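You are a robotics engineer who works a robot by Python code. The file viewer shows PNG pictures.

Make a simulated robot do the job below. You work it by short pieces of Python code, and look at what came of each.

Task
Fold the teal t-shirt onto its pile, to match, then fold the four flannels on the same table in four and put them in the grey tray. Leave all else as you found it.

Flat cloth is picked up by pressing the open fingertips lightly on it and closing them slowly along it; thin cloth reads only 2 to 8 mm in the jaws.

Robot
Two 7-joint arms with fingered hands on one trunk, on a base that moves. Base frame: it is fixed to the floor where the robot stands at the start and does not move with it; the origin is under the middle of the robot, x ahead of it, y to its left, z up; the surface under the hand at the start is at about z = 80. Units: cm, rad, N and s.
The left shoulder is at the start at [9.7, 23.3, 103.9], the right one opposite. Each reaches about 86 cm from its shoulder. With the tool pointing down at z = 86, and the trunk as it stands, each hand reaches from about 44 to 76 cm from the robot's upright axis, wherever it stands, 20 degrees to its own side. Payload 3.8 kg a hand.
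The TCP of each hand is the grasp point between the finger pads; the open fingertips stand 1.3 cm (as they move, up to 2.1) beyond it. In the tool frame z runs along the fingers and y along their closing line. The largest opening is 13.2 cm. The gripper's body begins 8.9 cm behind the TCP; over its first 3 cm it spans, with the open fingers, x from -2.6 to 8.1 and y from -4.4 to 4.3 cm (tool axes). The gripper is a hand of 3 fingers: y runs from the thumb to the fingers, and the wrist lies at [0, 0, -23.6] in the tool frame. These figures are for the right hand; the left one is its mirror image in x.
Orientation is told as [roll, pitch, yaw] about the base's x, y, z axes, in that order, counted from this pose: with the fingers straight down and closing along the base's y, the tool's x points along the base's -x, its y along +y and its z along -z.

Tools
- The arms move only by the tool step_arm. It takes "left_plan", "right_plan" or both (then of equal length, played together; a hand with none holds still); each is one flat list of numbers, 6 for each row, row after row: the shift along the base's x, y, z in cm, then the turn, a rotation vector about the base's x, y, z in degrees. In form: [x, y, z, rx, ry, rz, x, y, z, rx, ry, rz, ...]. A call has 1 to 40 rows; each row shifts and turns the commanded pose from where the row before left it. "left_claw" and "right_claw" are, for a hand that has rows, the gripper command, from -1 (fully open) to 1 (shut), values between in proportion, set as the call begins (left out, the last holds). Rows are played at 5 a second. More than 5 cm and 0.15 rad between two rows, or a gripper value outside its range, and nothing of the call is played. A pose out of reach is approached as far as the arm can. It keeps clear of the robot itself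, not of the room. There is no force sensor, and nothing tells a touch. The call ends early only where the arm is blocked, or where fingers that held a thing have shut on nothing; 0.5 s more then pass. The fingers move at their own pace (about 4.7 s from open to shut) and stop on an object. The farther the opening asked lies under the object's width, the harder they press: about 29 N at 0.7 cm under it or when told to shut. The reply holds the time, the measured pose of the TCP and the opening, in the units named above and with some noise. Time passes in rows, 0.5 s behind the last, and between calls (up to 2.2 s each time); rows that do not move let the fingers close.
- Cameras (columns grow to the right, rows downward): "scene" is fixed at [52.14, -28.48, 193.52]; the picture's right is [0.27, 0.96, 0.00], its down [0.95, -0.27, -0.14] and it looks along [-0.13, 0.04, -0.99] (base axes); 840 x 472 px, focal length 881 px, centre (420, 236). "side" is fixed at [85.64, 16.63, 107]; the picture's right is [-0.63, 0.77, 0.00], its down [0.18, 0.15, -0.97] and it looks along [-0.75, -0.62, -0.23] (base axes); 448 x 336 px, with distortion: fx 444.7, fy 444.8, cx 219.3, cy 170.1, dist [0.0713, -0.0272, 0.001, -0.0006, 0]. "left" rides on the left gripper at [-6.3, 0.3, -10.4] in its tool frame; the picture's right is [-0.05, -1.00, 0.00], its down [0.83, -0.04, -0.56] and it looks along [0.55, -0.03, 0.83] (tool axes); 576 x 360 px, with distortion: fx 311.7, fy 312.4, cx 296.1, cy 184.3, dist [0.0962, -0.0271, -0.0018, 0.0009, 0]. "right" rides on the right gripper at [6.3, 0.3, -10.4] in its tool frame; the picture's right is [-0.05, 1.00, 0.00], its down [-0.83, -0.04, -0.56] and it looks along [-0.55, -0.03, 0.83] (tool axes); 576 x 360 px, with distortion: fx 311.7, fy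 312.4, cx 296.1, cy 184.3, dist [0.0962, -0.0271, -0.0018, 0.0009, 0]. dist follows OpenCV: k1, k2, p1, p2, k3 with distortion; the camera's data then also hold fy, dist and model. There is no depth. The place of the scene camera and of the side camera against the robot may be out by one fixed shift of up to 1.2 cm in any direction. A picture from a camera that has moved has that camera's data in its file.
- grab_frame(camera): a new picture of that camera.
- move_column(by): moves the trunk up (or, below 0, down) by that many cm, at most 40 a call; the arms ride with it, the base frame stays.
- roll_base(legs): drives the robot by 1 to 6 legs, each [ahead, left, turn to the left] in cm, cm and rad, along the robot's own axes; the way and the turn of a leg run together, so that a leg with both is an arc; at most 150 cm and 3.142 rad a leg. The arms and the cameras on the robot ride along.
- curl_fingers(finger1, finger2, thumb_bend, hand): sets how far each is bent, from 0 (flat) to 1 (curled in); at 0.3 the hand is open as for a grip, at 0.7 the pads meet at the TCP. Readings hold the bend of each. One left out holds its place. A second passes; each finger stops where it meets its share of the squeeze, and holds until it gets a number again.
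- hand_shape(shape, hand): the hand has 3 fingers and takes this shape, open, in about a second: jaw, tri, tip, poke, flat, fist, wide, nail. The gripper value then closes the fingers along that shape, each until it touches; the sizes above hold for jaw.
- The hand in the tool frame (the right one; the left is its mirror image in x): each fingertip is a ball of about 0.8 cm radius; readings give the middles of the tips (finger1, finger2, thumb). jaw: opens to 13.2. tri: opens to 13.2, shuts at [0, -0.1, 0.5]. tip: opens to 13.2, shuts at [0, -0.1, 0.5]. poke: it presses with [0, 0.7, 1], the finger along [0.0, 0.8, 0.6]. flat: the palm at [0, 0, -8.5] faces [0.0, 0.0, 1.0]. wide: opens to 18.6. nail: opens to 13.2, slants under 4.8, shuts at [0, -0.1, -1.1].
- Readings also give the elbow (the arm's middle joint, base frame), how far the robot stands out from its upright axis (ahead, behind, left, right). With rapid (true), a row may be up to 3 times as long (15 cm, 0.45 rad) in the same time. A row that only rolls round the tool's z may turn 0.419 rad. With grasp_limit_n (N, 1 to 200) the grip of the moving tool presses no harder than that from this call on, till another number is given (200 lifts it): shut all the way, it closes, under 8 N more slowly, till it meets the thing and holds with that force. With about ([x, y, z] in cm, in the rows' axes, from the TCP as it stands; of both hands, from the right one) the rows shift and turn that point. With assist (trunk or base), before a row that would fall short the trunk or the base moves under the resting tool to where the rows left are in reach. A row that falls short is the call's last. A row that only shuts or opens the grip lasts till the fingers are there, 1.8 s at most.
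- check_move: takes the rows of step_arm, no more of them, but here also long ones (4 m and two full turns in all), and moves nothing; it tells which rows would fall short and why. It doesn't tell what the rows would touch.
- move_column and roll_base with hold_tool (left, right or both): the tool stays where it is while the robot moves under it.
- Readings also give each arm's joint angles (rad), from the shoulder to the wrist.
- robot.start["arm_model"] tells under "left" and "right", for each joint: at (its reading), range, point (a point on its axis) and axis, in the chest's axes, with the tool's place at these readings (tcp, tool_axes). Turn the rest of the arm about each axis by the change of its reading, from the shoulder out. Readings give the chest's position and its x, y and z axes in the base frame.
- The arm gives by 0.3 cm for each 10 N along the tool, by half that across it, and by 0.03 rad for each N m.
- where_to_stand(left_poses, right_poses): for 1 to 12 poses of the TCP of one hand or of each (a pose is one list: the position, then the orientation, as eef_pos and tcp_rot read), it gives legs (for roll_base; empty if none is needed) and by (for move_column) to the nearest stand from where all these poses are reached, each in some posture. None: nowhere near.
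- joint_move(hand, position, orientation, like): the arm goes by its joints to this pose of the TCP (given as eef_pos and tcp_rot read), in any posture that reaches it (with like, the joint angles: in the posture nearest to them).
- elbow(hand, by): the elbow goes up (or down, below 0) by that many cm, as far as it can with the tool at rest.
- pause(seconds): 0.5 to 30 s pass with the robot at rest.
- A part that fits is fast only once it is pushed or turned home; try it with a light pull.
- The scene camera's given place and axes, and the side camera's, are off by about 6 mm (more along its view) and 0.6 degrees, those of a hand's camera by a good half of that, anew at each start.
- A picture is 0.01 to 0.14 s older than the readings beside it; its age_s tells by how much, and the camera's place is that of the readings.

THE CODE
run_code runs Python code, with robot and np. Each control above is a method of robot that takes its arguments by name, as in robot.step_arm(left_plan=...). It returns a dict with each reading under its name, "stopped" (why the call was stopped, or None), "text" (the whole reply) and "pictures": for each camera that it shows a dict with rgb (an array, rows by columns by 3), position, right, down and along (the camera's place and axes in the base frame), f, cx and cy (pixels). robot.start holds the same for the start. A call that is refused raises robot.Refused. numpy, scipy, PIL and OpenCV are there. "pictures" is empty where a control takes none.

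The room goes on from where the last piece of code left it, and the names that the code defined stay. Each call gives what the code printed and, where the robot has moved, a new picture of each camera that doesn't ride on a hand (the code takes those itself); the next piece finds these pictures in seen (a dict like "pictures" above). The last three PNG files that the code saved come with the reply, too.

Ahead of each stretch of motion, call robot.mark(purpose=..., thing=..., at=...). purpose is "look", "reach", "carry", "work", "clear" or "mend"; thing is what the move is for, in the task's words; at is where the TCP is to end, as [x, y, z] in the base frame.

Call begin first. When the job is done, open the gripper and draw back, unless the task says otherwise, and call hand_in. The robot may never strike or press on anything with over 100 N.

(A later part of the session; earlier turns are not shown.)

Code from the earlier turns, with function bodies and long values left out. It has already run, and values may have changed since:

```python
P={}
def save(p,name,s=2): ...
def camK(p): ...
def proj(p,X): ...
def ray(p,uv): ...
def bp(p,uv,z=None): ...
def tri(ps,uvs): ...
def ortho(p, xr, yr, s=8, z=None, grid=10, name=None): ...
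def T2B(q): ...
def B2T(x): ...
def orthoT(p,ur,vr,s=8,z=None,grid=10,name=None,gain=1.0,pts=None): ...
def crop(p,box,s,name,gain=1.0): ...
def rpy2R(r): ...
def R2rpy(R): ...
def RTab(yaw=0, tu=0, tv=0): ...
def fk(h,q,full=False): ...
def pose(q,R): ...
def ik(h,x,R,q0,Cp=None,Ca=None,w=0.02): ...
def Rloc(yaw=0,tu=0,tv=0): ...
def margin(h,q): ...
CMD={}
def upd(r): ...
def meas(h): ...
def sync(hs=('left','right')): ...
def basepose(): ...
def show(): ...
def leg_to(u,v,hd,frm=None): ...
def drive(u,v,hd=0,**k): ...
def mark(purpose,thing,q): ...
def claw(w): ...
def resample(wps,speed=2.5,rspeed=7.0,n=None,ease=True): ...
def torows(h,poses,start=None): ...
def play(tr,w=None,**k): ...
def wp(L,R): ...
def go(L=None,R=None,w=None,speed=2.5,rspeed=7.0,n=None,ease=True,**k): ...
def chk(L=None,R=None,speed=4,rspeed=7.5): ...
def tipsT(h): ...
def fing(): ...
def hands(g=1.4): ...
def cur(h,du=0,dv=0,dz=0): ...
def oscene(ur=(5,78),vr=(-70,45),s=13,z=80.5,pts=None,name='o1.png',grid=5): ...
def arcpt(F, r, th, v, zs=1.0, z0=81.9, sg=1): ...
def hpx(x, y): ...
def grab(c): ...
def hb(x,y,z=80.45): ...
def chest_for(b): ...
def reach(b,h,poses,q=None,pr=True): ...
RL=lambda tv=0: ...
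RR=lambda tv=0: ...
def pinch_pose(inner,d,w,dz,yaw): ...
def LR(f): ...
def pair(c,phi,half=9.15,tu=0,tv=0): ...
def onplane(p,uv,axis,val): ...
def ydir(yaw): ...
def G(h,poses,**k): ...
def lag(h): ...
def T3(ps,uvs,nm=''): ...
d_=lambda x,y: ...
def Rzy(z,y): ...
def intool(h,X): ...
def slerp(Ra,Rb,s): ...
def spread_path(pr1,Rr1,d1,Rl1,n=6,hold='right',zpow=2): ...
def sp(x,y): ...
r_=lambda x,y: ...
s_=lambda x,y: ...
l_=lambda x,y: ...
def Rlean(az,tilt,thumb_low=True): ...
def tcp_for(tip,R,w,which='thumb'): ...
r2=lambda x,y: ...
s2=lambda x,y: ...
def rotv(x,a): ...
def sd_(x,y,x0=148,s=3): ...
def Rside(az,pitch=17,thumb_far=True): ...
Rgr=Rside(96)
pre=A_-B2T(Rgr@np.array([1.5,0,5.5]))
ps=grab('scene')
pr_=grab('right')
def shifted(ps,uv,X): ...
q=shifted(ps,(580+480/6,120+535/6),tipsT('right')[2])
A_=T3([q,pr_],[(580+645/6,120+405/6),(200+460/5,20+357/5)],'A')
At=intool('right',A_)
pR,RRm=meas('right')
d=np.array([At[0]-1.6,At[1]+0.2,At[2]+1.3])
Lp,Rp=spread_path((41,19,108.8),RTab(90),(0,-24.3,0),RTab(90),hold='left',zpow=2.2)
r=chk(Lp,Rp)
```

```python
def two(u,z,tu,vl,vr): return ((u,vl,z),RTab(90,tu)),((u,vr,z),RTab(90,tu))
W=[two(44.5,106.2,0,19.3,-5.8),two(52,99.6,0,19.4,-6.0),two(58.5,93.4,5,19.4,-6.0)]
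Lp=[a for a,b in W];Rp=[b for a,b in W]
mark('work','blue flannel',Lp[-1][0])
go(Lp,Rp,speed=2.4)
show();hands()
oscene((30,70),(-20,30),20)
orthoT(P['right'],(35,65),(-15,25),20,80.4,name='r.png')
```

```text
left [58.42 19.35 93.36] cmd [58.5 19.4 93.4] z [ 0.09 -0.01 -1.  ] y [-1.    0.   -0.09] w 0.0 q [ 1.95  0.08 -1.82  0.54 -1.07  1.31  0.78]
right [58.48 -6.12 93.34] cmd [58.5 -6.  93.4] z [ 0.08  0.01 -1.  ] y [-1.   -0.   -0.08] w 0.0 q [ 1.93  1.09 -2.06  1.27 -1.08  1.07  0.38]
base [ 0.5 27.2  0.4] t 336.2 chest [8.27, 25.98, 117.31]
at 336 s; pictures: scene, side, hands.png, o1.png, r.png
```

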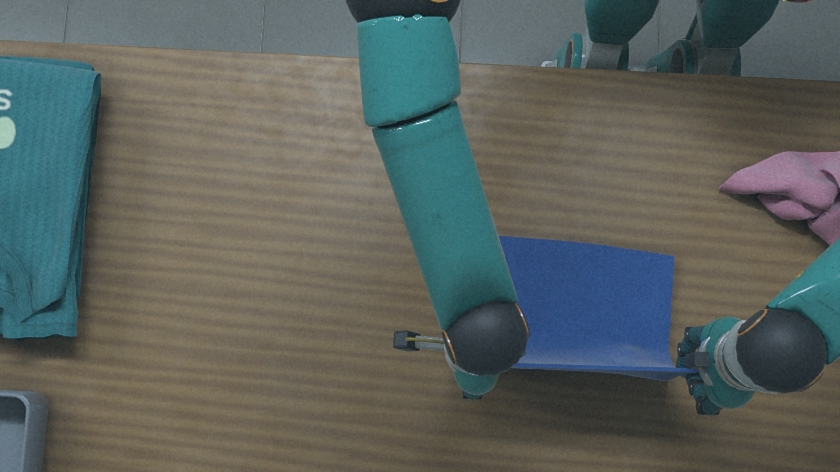

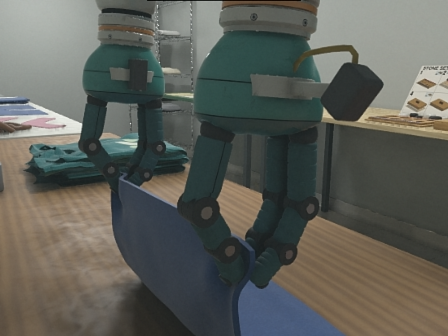

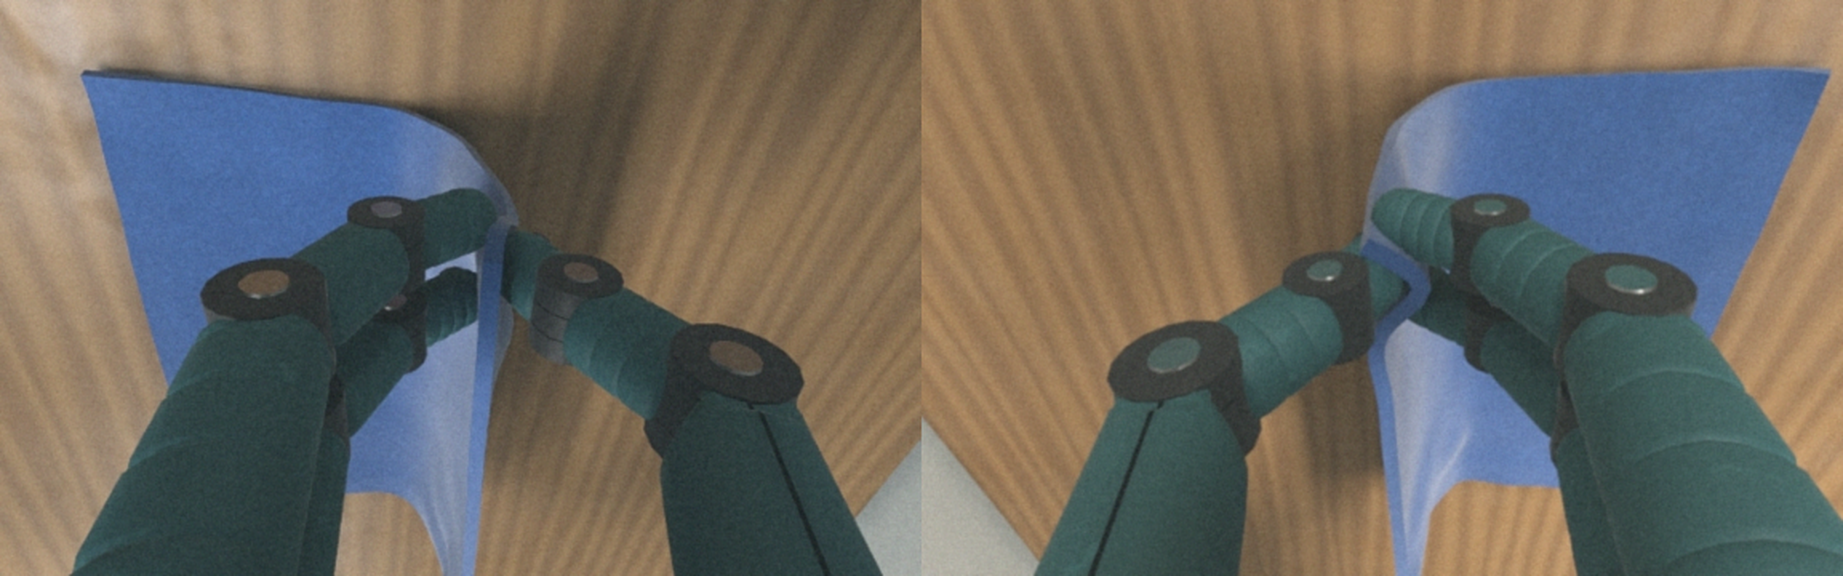

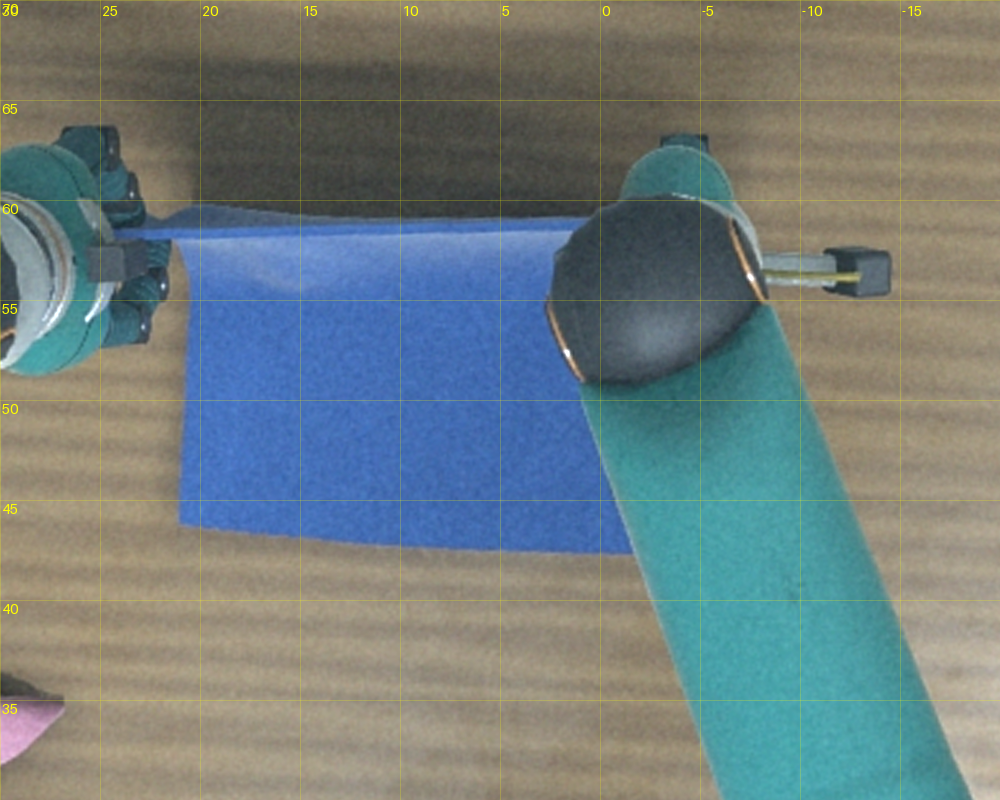

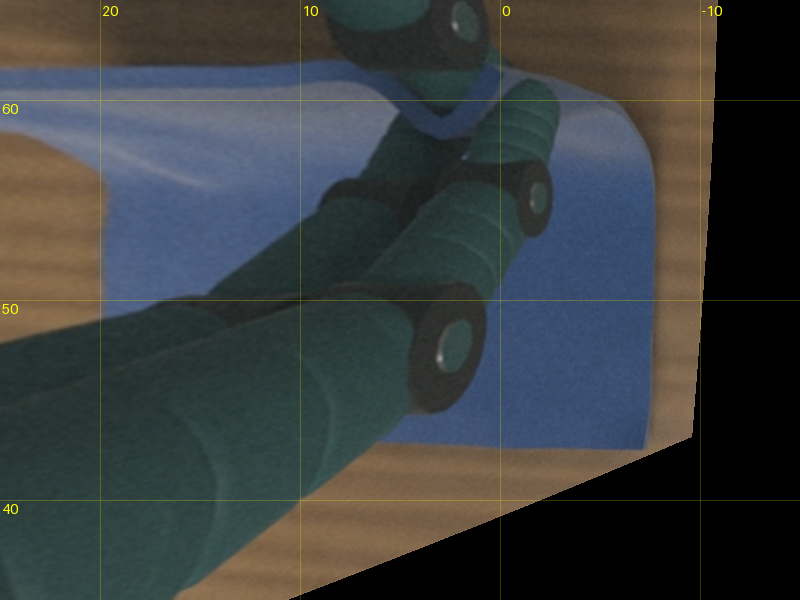

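```python
print(hb(85,73,80.4),hb(1830,70,80.4))
Lp=[((54,19.5,92.8),RTab(90,12)),((49.8,19.6,89.4),RTab(90,22)),((46.4,19.7,83.5),RTab(90,30))]
Rp=[((53.5,-5.9,92.8),RTab(90,12)),((48.8,-5.8,89.4),RTab(90,22)),((45.0,-5.6,83.5),RTab(90,30))]
mark('work','blue flannel',Lp[-1][0])
go(Lp,Rp,speed=2.2)
show();hands()
oscene((30,70),(-20,30),20)
```

```text
[44.1  20.62 80.4 ] [42.56 -7.27 80.4 ]
left [46.39 19.74 83.49] cmd [46.4 19.7 83.5] z [ 0.5  -0.01 -0.87] y [-0.87  0.   -0.5 ] w 0.0 q [ 2.21  0.08 -2.23  1.65 -1.86  0.73  2.23]
right [44.92 -5.75 83.48] cmd [45.  -5.6 83.5] z [ 0.5  -0.   -0.87] y [-0.87 -0.   -0.5 ] w 0.0 q [ 1.65  1.47 -2.08  2.18 -2.54  0.73  1.61]
base [ 0.5 27.3  0.4] t 339.0 chest [8.21, 26.0, 117.34]
at 339 s; pictures: scene, side, hands.png, o1.png
```

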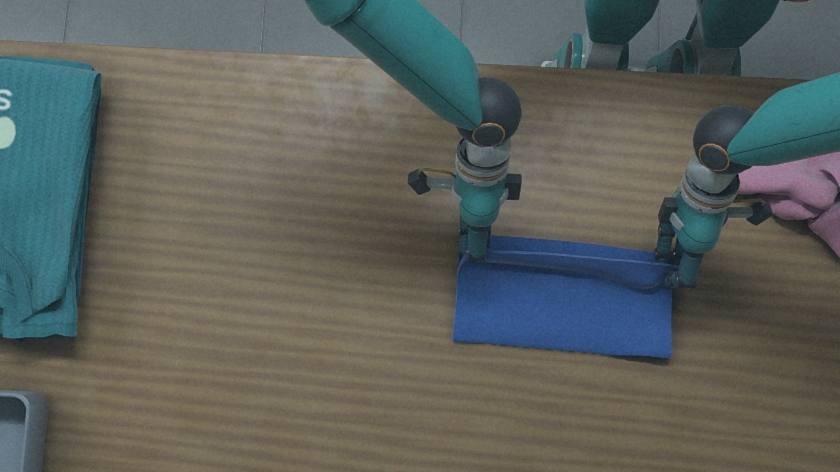

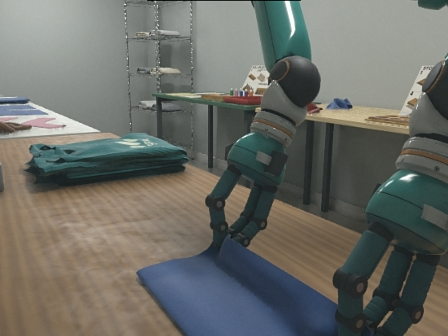

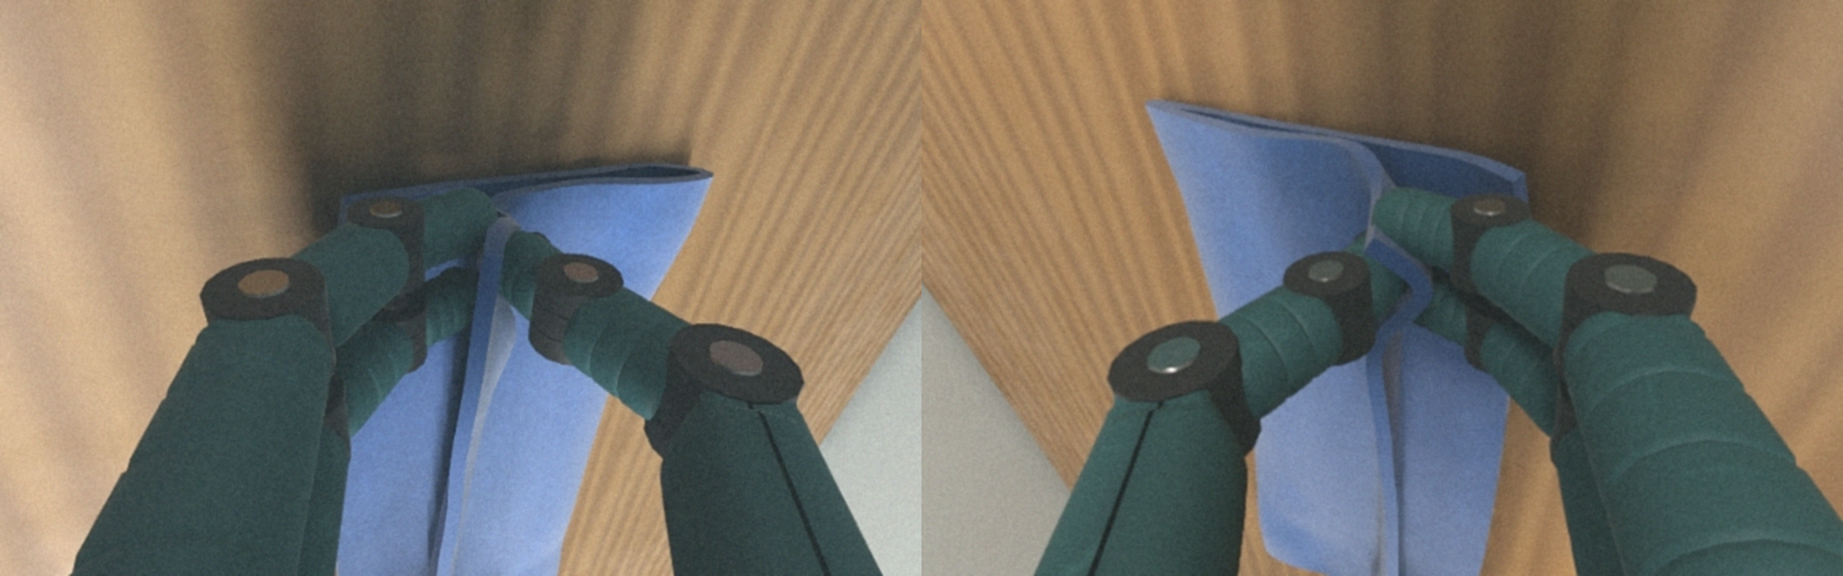

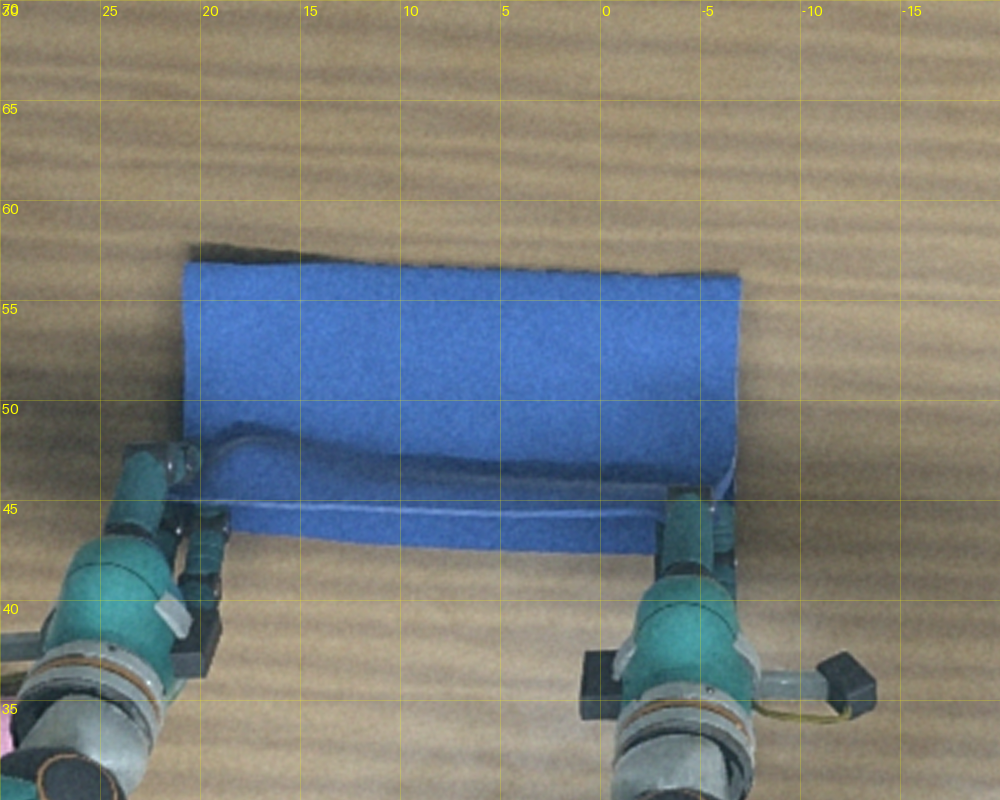

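```python
mark('clear','blue flannel',cur('right',-2.5,0,2))
go([cur('left',-0.3,0,0.1)],[cur('right',-0.3,0,0.1)],w=3.4,n=4)
Lp=[cur('left',-2.5,0.5,2.2),(cur('left',-4,4,7),RTab(90,24)),((42,34,98),RTab(90,10))]
Rp=[cur('right',-2.5,0,2.2),((44,-6,89),RTab(125,18)),((49.6,-6,86),RTab(180,0,4))]
r=chk(Lp,Rp)
mark('reach','blue flannel',Rp[-1][0])
go(Lp,Rp,speed=2.2,rspeed=7.5)
show();hands()
oscene((30,70),(-20,30),20)
```

```text
every row is in reach
left fingertips at the last pose, as now bent (base frame): [[48.8, 20.6, 97.0], [47.9, 18.4, 97.0], [53.2, 17.9, 98.0]]
right fingertips at the last pose, as now bent (base frame): [[45.3, -24.5, 85.2], [43.0, -23.8, 85.2], [45.8, -19.3, 85.7]]
left [41.97 33.98 97.97] cmd [42. 34. 98.] z [ 0.17 -0.   -0.99] y [-0.99 -0.   -0.17] w 3.51 q [ 2.4   0.76 -2.13  2.01 -1.24  0.83  1.43]
right [49.54 -6.14 85.92] cmd [49.6 -6.  86. ] z [-0.    0.07 -1.  ] y [ 0.   -1.   -0.07] w 3.57 q [ 1.76  1.25 -1.99  1.58 -1.21  0.96 -1.06]
base [ 0.5 27.2  0.4] t 344.4 chest [8.24, 25.97, 117.3]
at 344 s; pictures: scene, side, hands.png, o1.png
```

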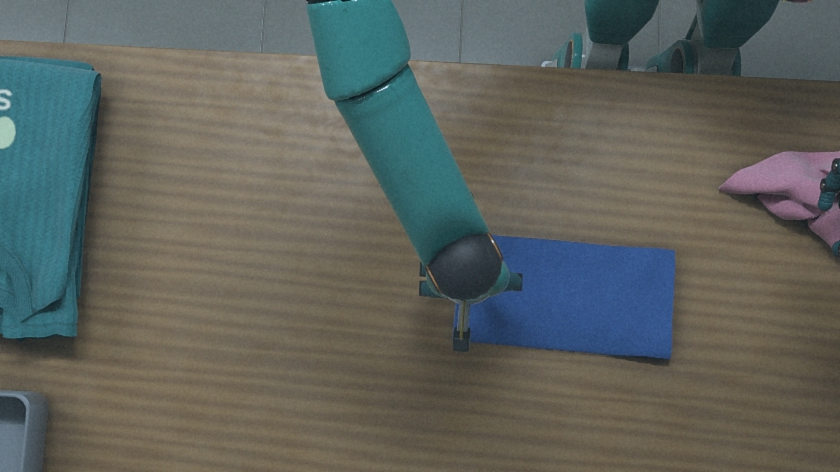

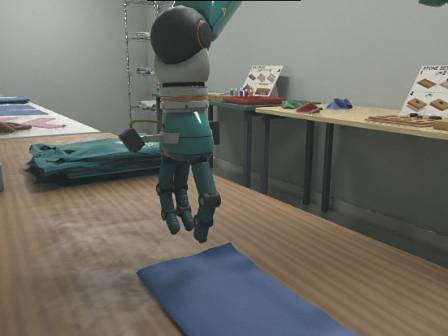

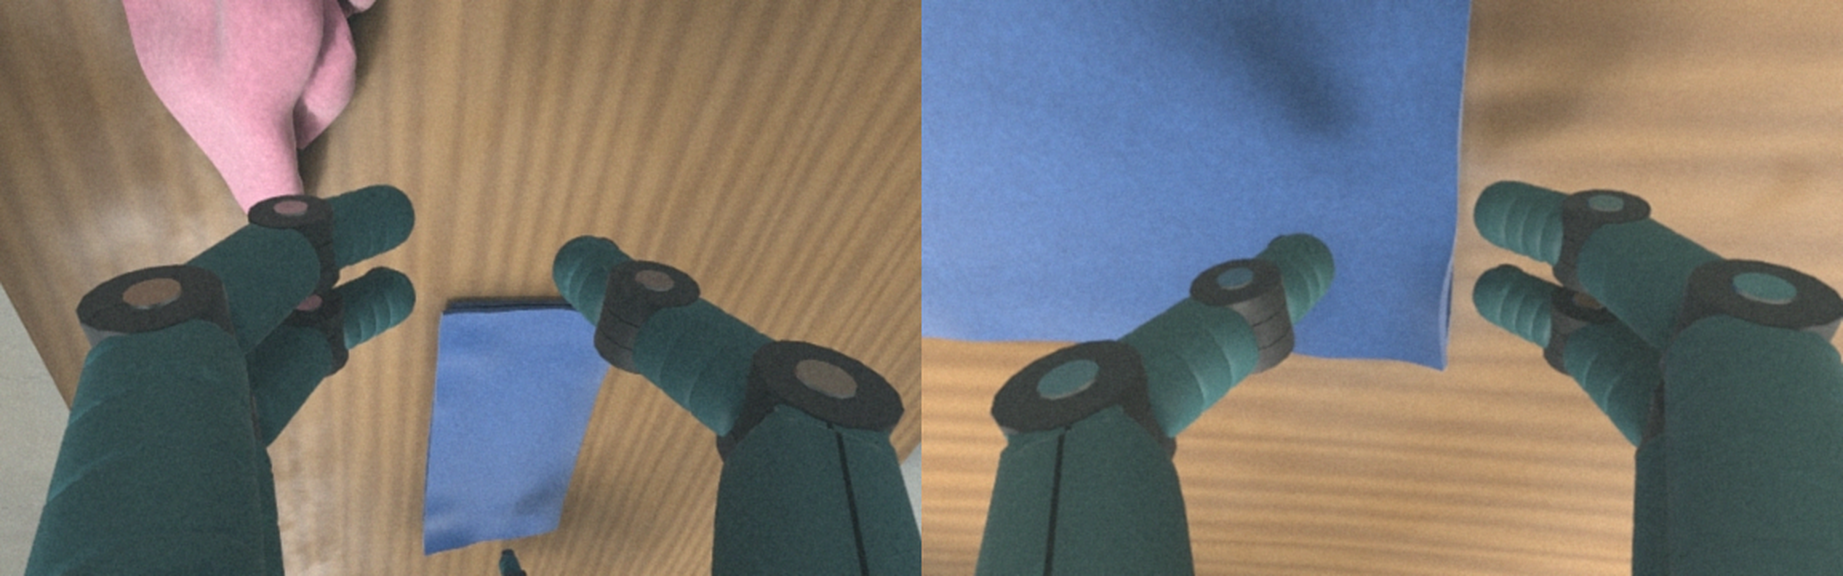

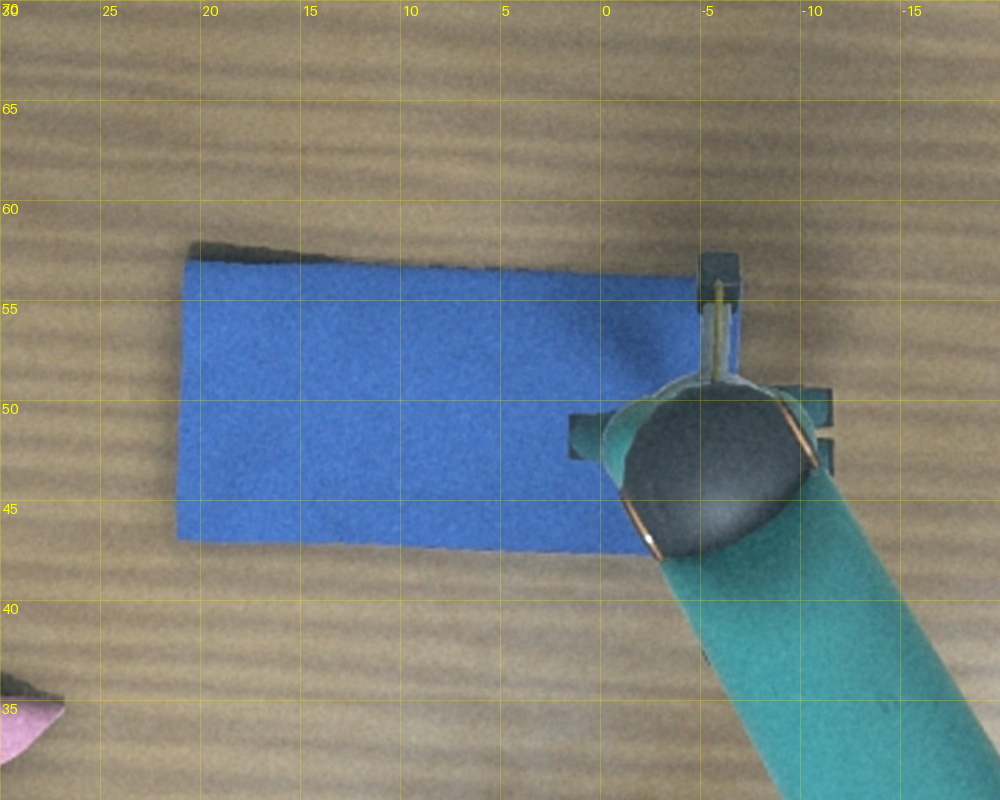

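```python
e=hb(1459,140,80.6);print(e,hb(1467,20,80.6),hb(1445,368,80.8))
Rq=RTab(180,0,4)
off=CMD['right'][0]-meas('right')[0];off[2]=0;print(off)
w0=3.57
def endpinch(h,edge,R,w0,zc,gap=1.15):
    """fingers outside the edge, thumb inside; returns TCP before and after closing with the thumb fixed"""
    y=B2T(R[:,1]);yh=np.array([y[0],y[1],0]);yh/=np.linalg.norm(yh);zt=B2T(R[:,2])
    ftip=np.array([edge[0],edge[1],zc+0.8])+gap*yh
    p0=ftip-y*(w0+1.6)/2-zt*0.5
    p1=p0-yh*w0/2;p1[2]=zc+0.8-(y*0.8+zt*0.5)[2]
    return p0,p1
p0,p1=endpinch('right',(49.0,e[1]),Rq,w0,79.85);p0+=off;p1+=off;print(p0,p1)
mark('reach','blue flannel',p0)
go(R=[p0+[0,0,1.5],p0],speed=1.4)
print(lag('right'),tipsT('right').round(2))
hands();crop(grab('side'),(120,190,320,336),6,'side.png',gain=1.8)
```

```text
[51.07 -7.74 80.6 ] [54.2  -7.86 80.6 ] [41.88 -7.36 80.8 ]
[0.05575494 0.13672402 0.        ]
[49.05575494 -6.20945115 81.32910251] [49.05575494 -4.42445115 81.2045872 ]
0.1 [[50.12 -8.77 80.74]
 [47.81 -8.9  80.73]
 [48.93 -3.67 81.16]]
at 346 s; pictures: scene, side, hands.png, side.png
```

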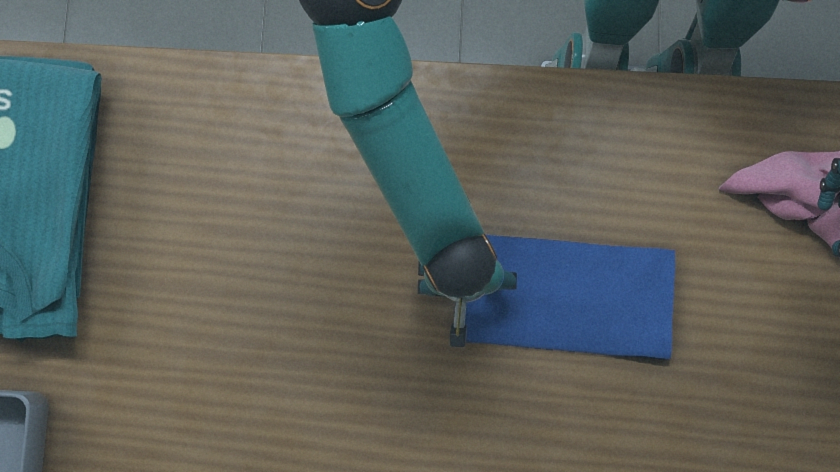

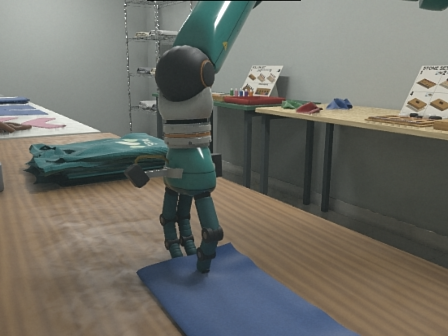

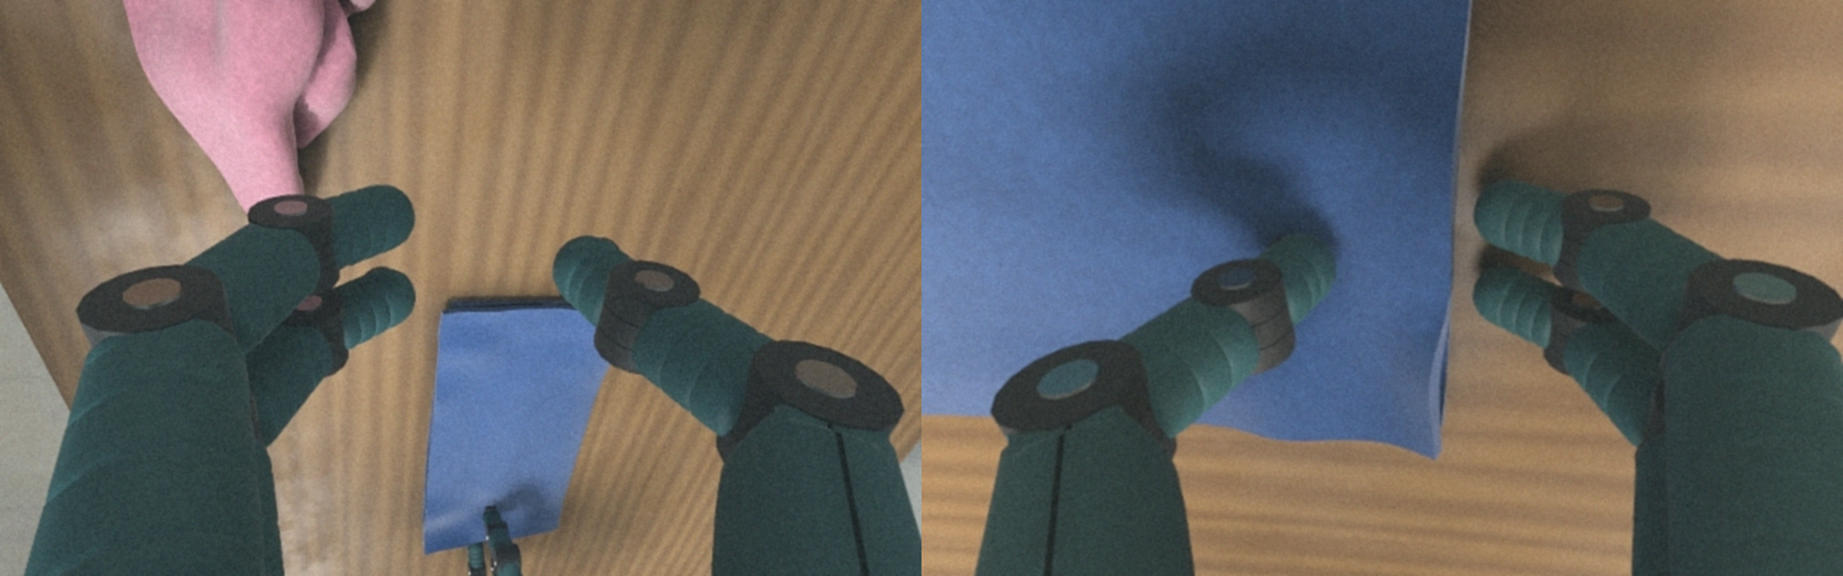

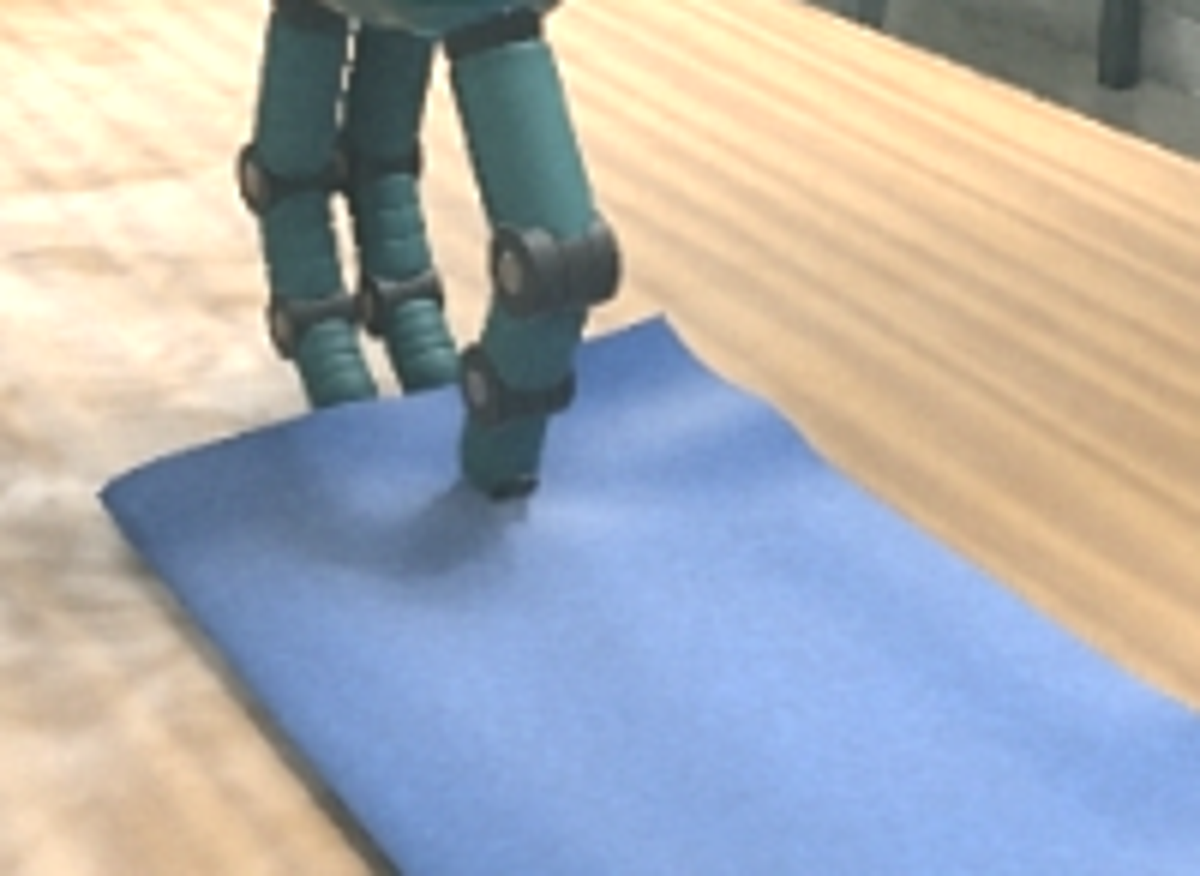

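```python
p1[2]=81.15
go(R=[p1],w=0,n=7,ease=False)
show();print(lag('right'),tipsT('right').round(2))
hands();crop(grab('side'),(120,190,320,336),6,'side.png',gain=1.8)
```

```text
left [41.94 33.95 97.92] cmd [42. 34. 98.] z [ 0.17 -0.   -0.99] y [-0.99 -0.   -0.17] w 3.51 q [ 2.39  0.76 -2.13  2.   -1.24  0.83  1.43]
right [49.04 -4.75 81.52] cmd [49.06 -4.42 81.15] z [ 0.    0.08 -1.  ] y [-0.   -1.   -0.08] w 0.15 q [ 1.7   1.18 -2.02  1.56 -1.24  0.86 -1.01]
base [ 0.5 27.2  0.4] t 347.7 chest [8.17, 26.01, 117.34]
0.37 [[50.19 -5.46 80.71]
 [47.86 -5.78 80.79]
 [49.05 -3.52 81.17]]
at 348 s; pictures: scene, side, hands.png, side.png
```

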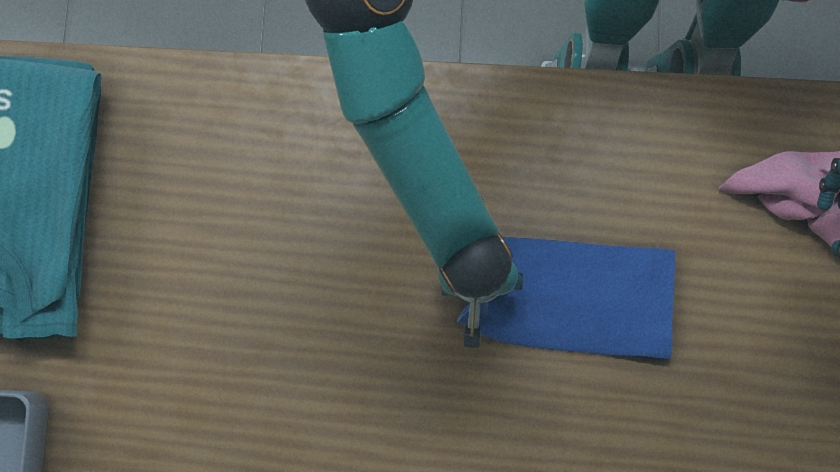

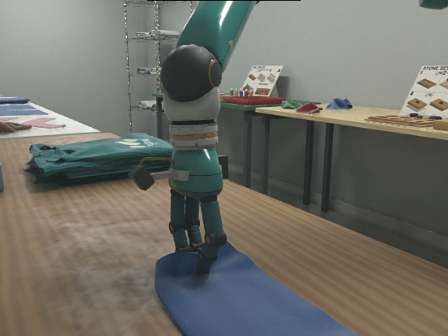

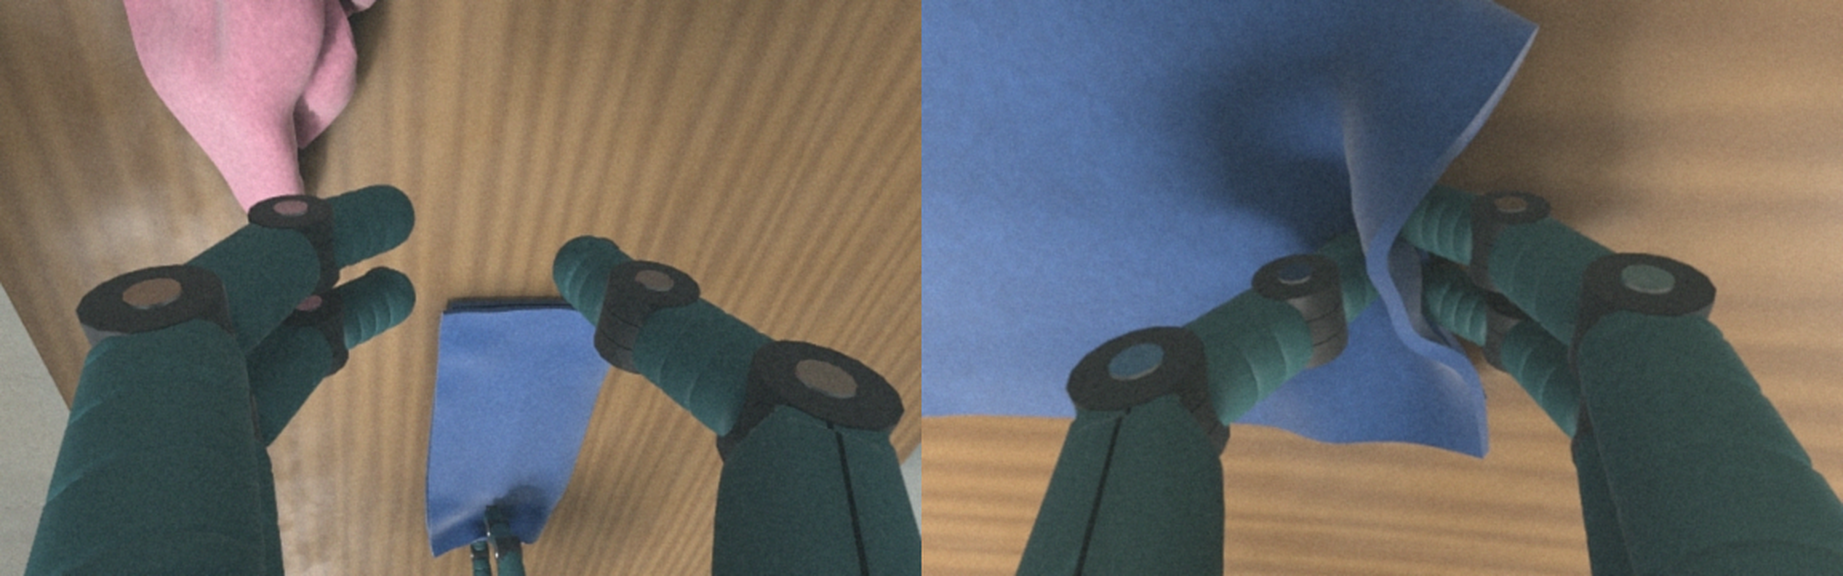

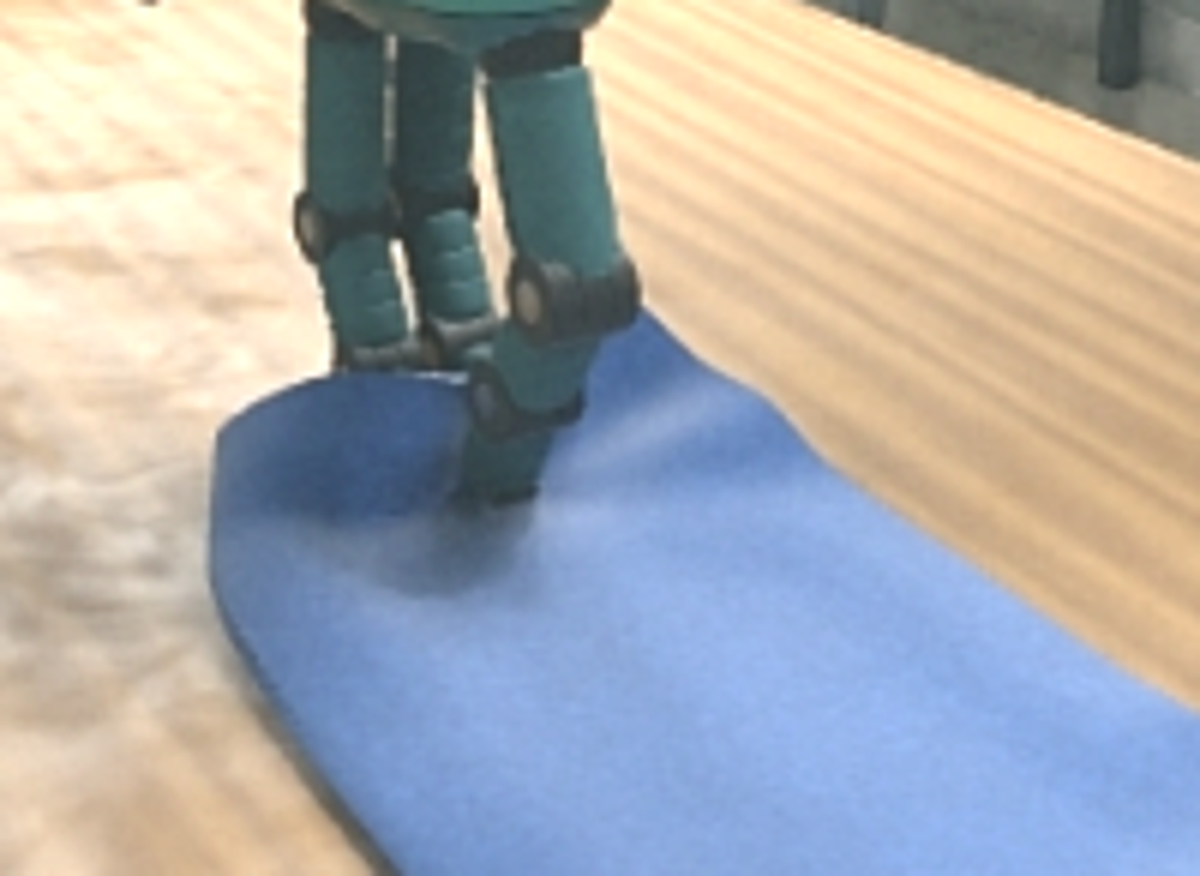

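```python
mark('work','blue flannel',(49.8,17,84))
go(R=[((49.1,-3.2,84.5),RTab(180,0,4)),((49.2,1.5,89),RTab(180,0,0)),((49.4,6.5,91),RTab(180,0,-8))],speed=2.0)
hands();crop(grab('side'),(130,130,380,336),5,'side.png',gain=1.8)
```

```text
at 351 s; pictures: scene, side, hands.png, side.png
```

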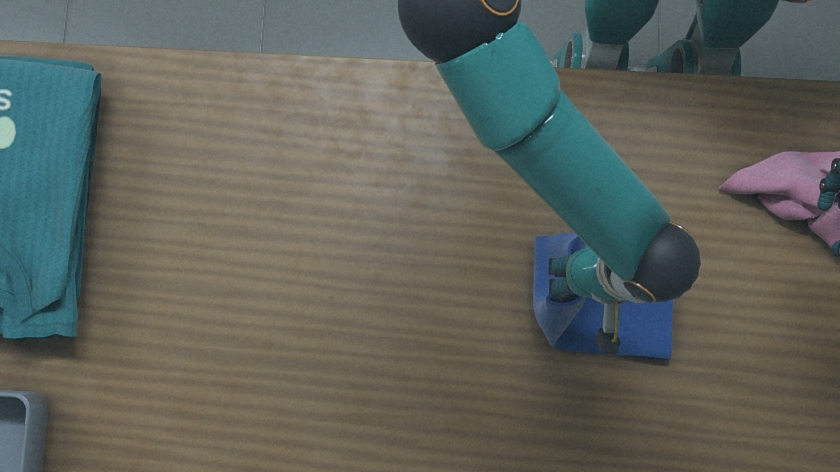

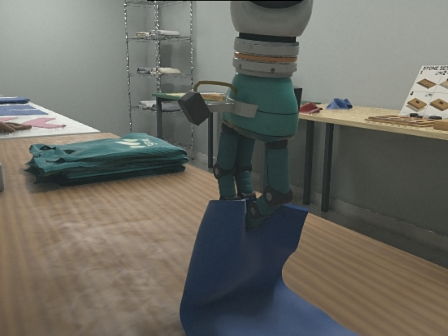

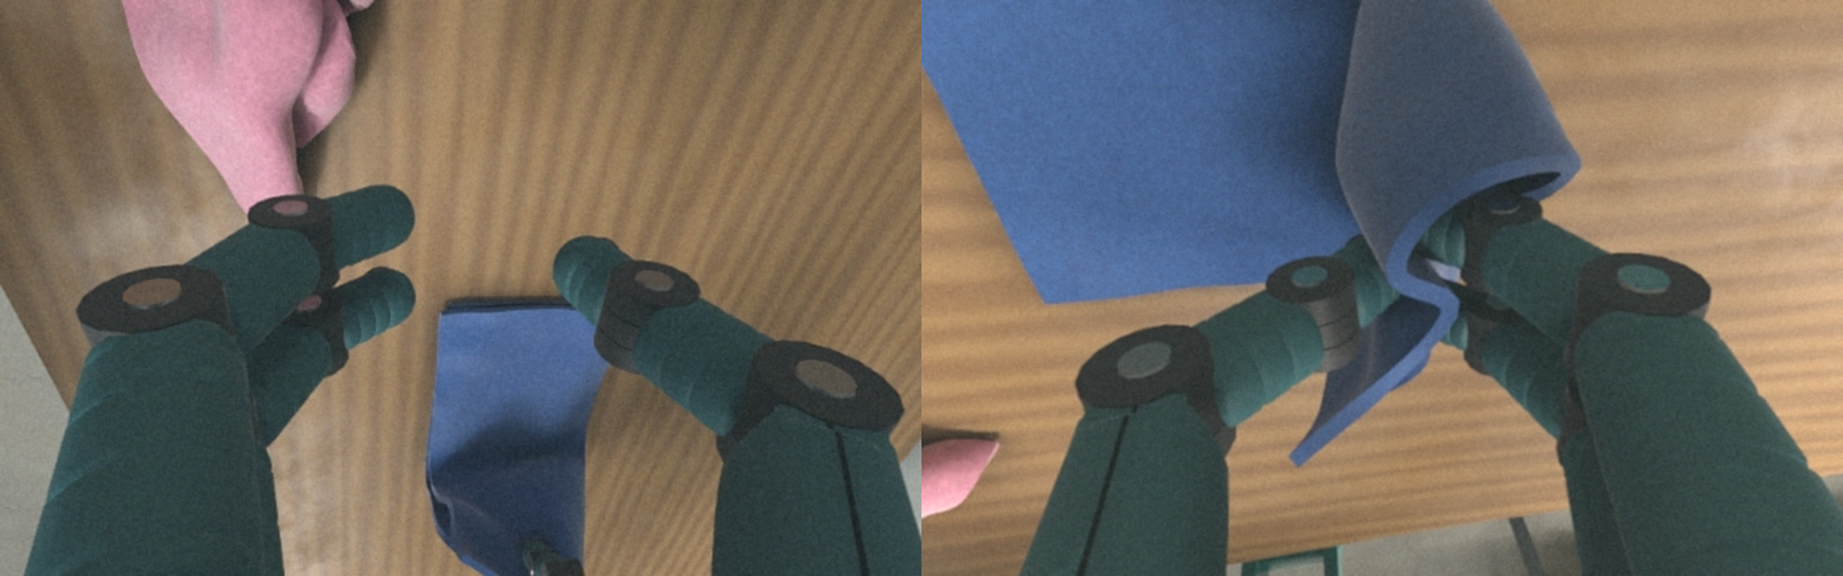

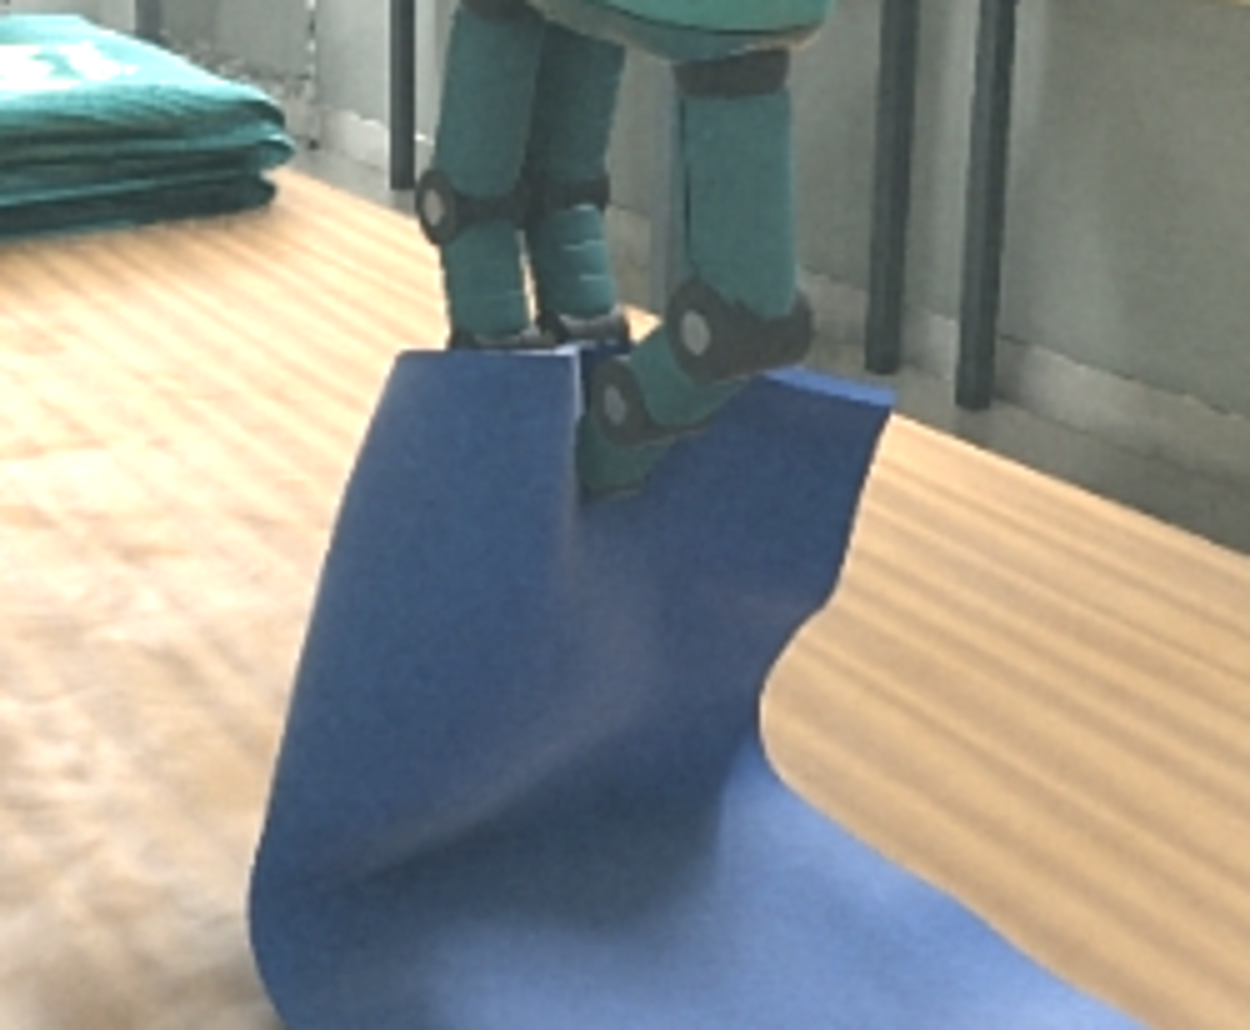

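```python
Rp=[((49.6,12,89.3),RTab(180,0,-20)),((49.8,16.8,84.6),RTab(180,0,-35))]
r=chk(R=Rp)
go(R=Rp,speed=2.0)
show();hands();crop(grab('side'),(200,150,448,336),5,'side.png',gain=1.8)
oscene((35,65),(-5,30),28,z=81)
```

```text
right hand would fall short: row 4 (row 4: the arm would meet the other arm; short by 0.4 cm and 0.017 rad; the last pose is in reach with the trunk moved by -5.0 cm; with assist the robot looks for a place from which the rows are in reach)
right fingertips at the last pose, as now bent (base frame): [[53.4, -1.1, 84.2], [51.1, -0.4, 84.4], [52.6, 0.2, 83.9]]
left [41.99 33.96 97.97] cmd [42. 34. 98.] z [ 0.17 -0.   -0.98] y [-0.98 -0.   -0.17] w 3.51 q [ 2.4   0.76 -2.13  2.01 -1.24  0.83  1.43]
right [49.67 16.35 84.84] cmd [49.8 16.8 84.6] z [ 0.   -0.56 -0.83] y [ 0.   -0.83  0.56] w 0.18 q [ 1.92  0.3  -2.09  1.21 -1.32  1.44 -0.39]
base [ 0.5 27.2  0.4] t 353.1 chest [8.33, 25.97, 117.23]
at 353 s; pictures: scene, side, hands.png, side.png, o1.png
```

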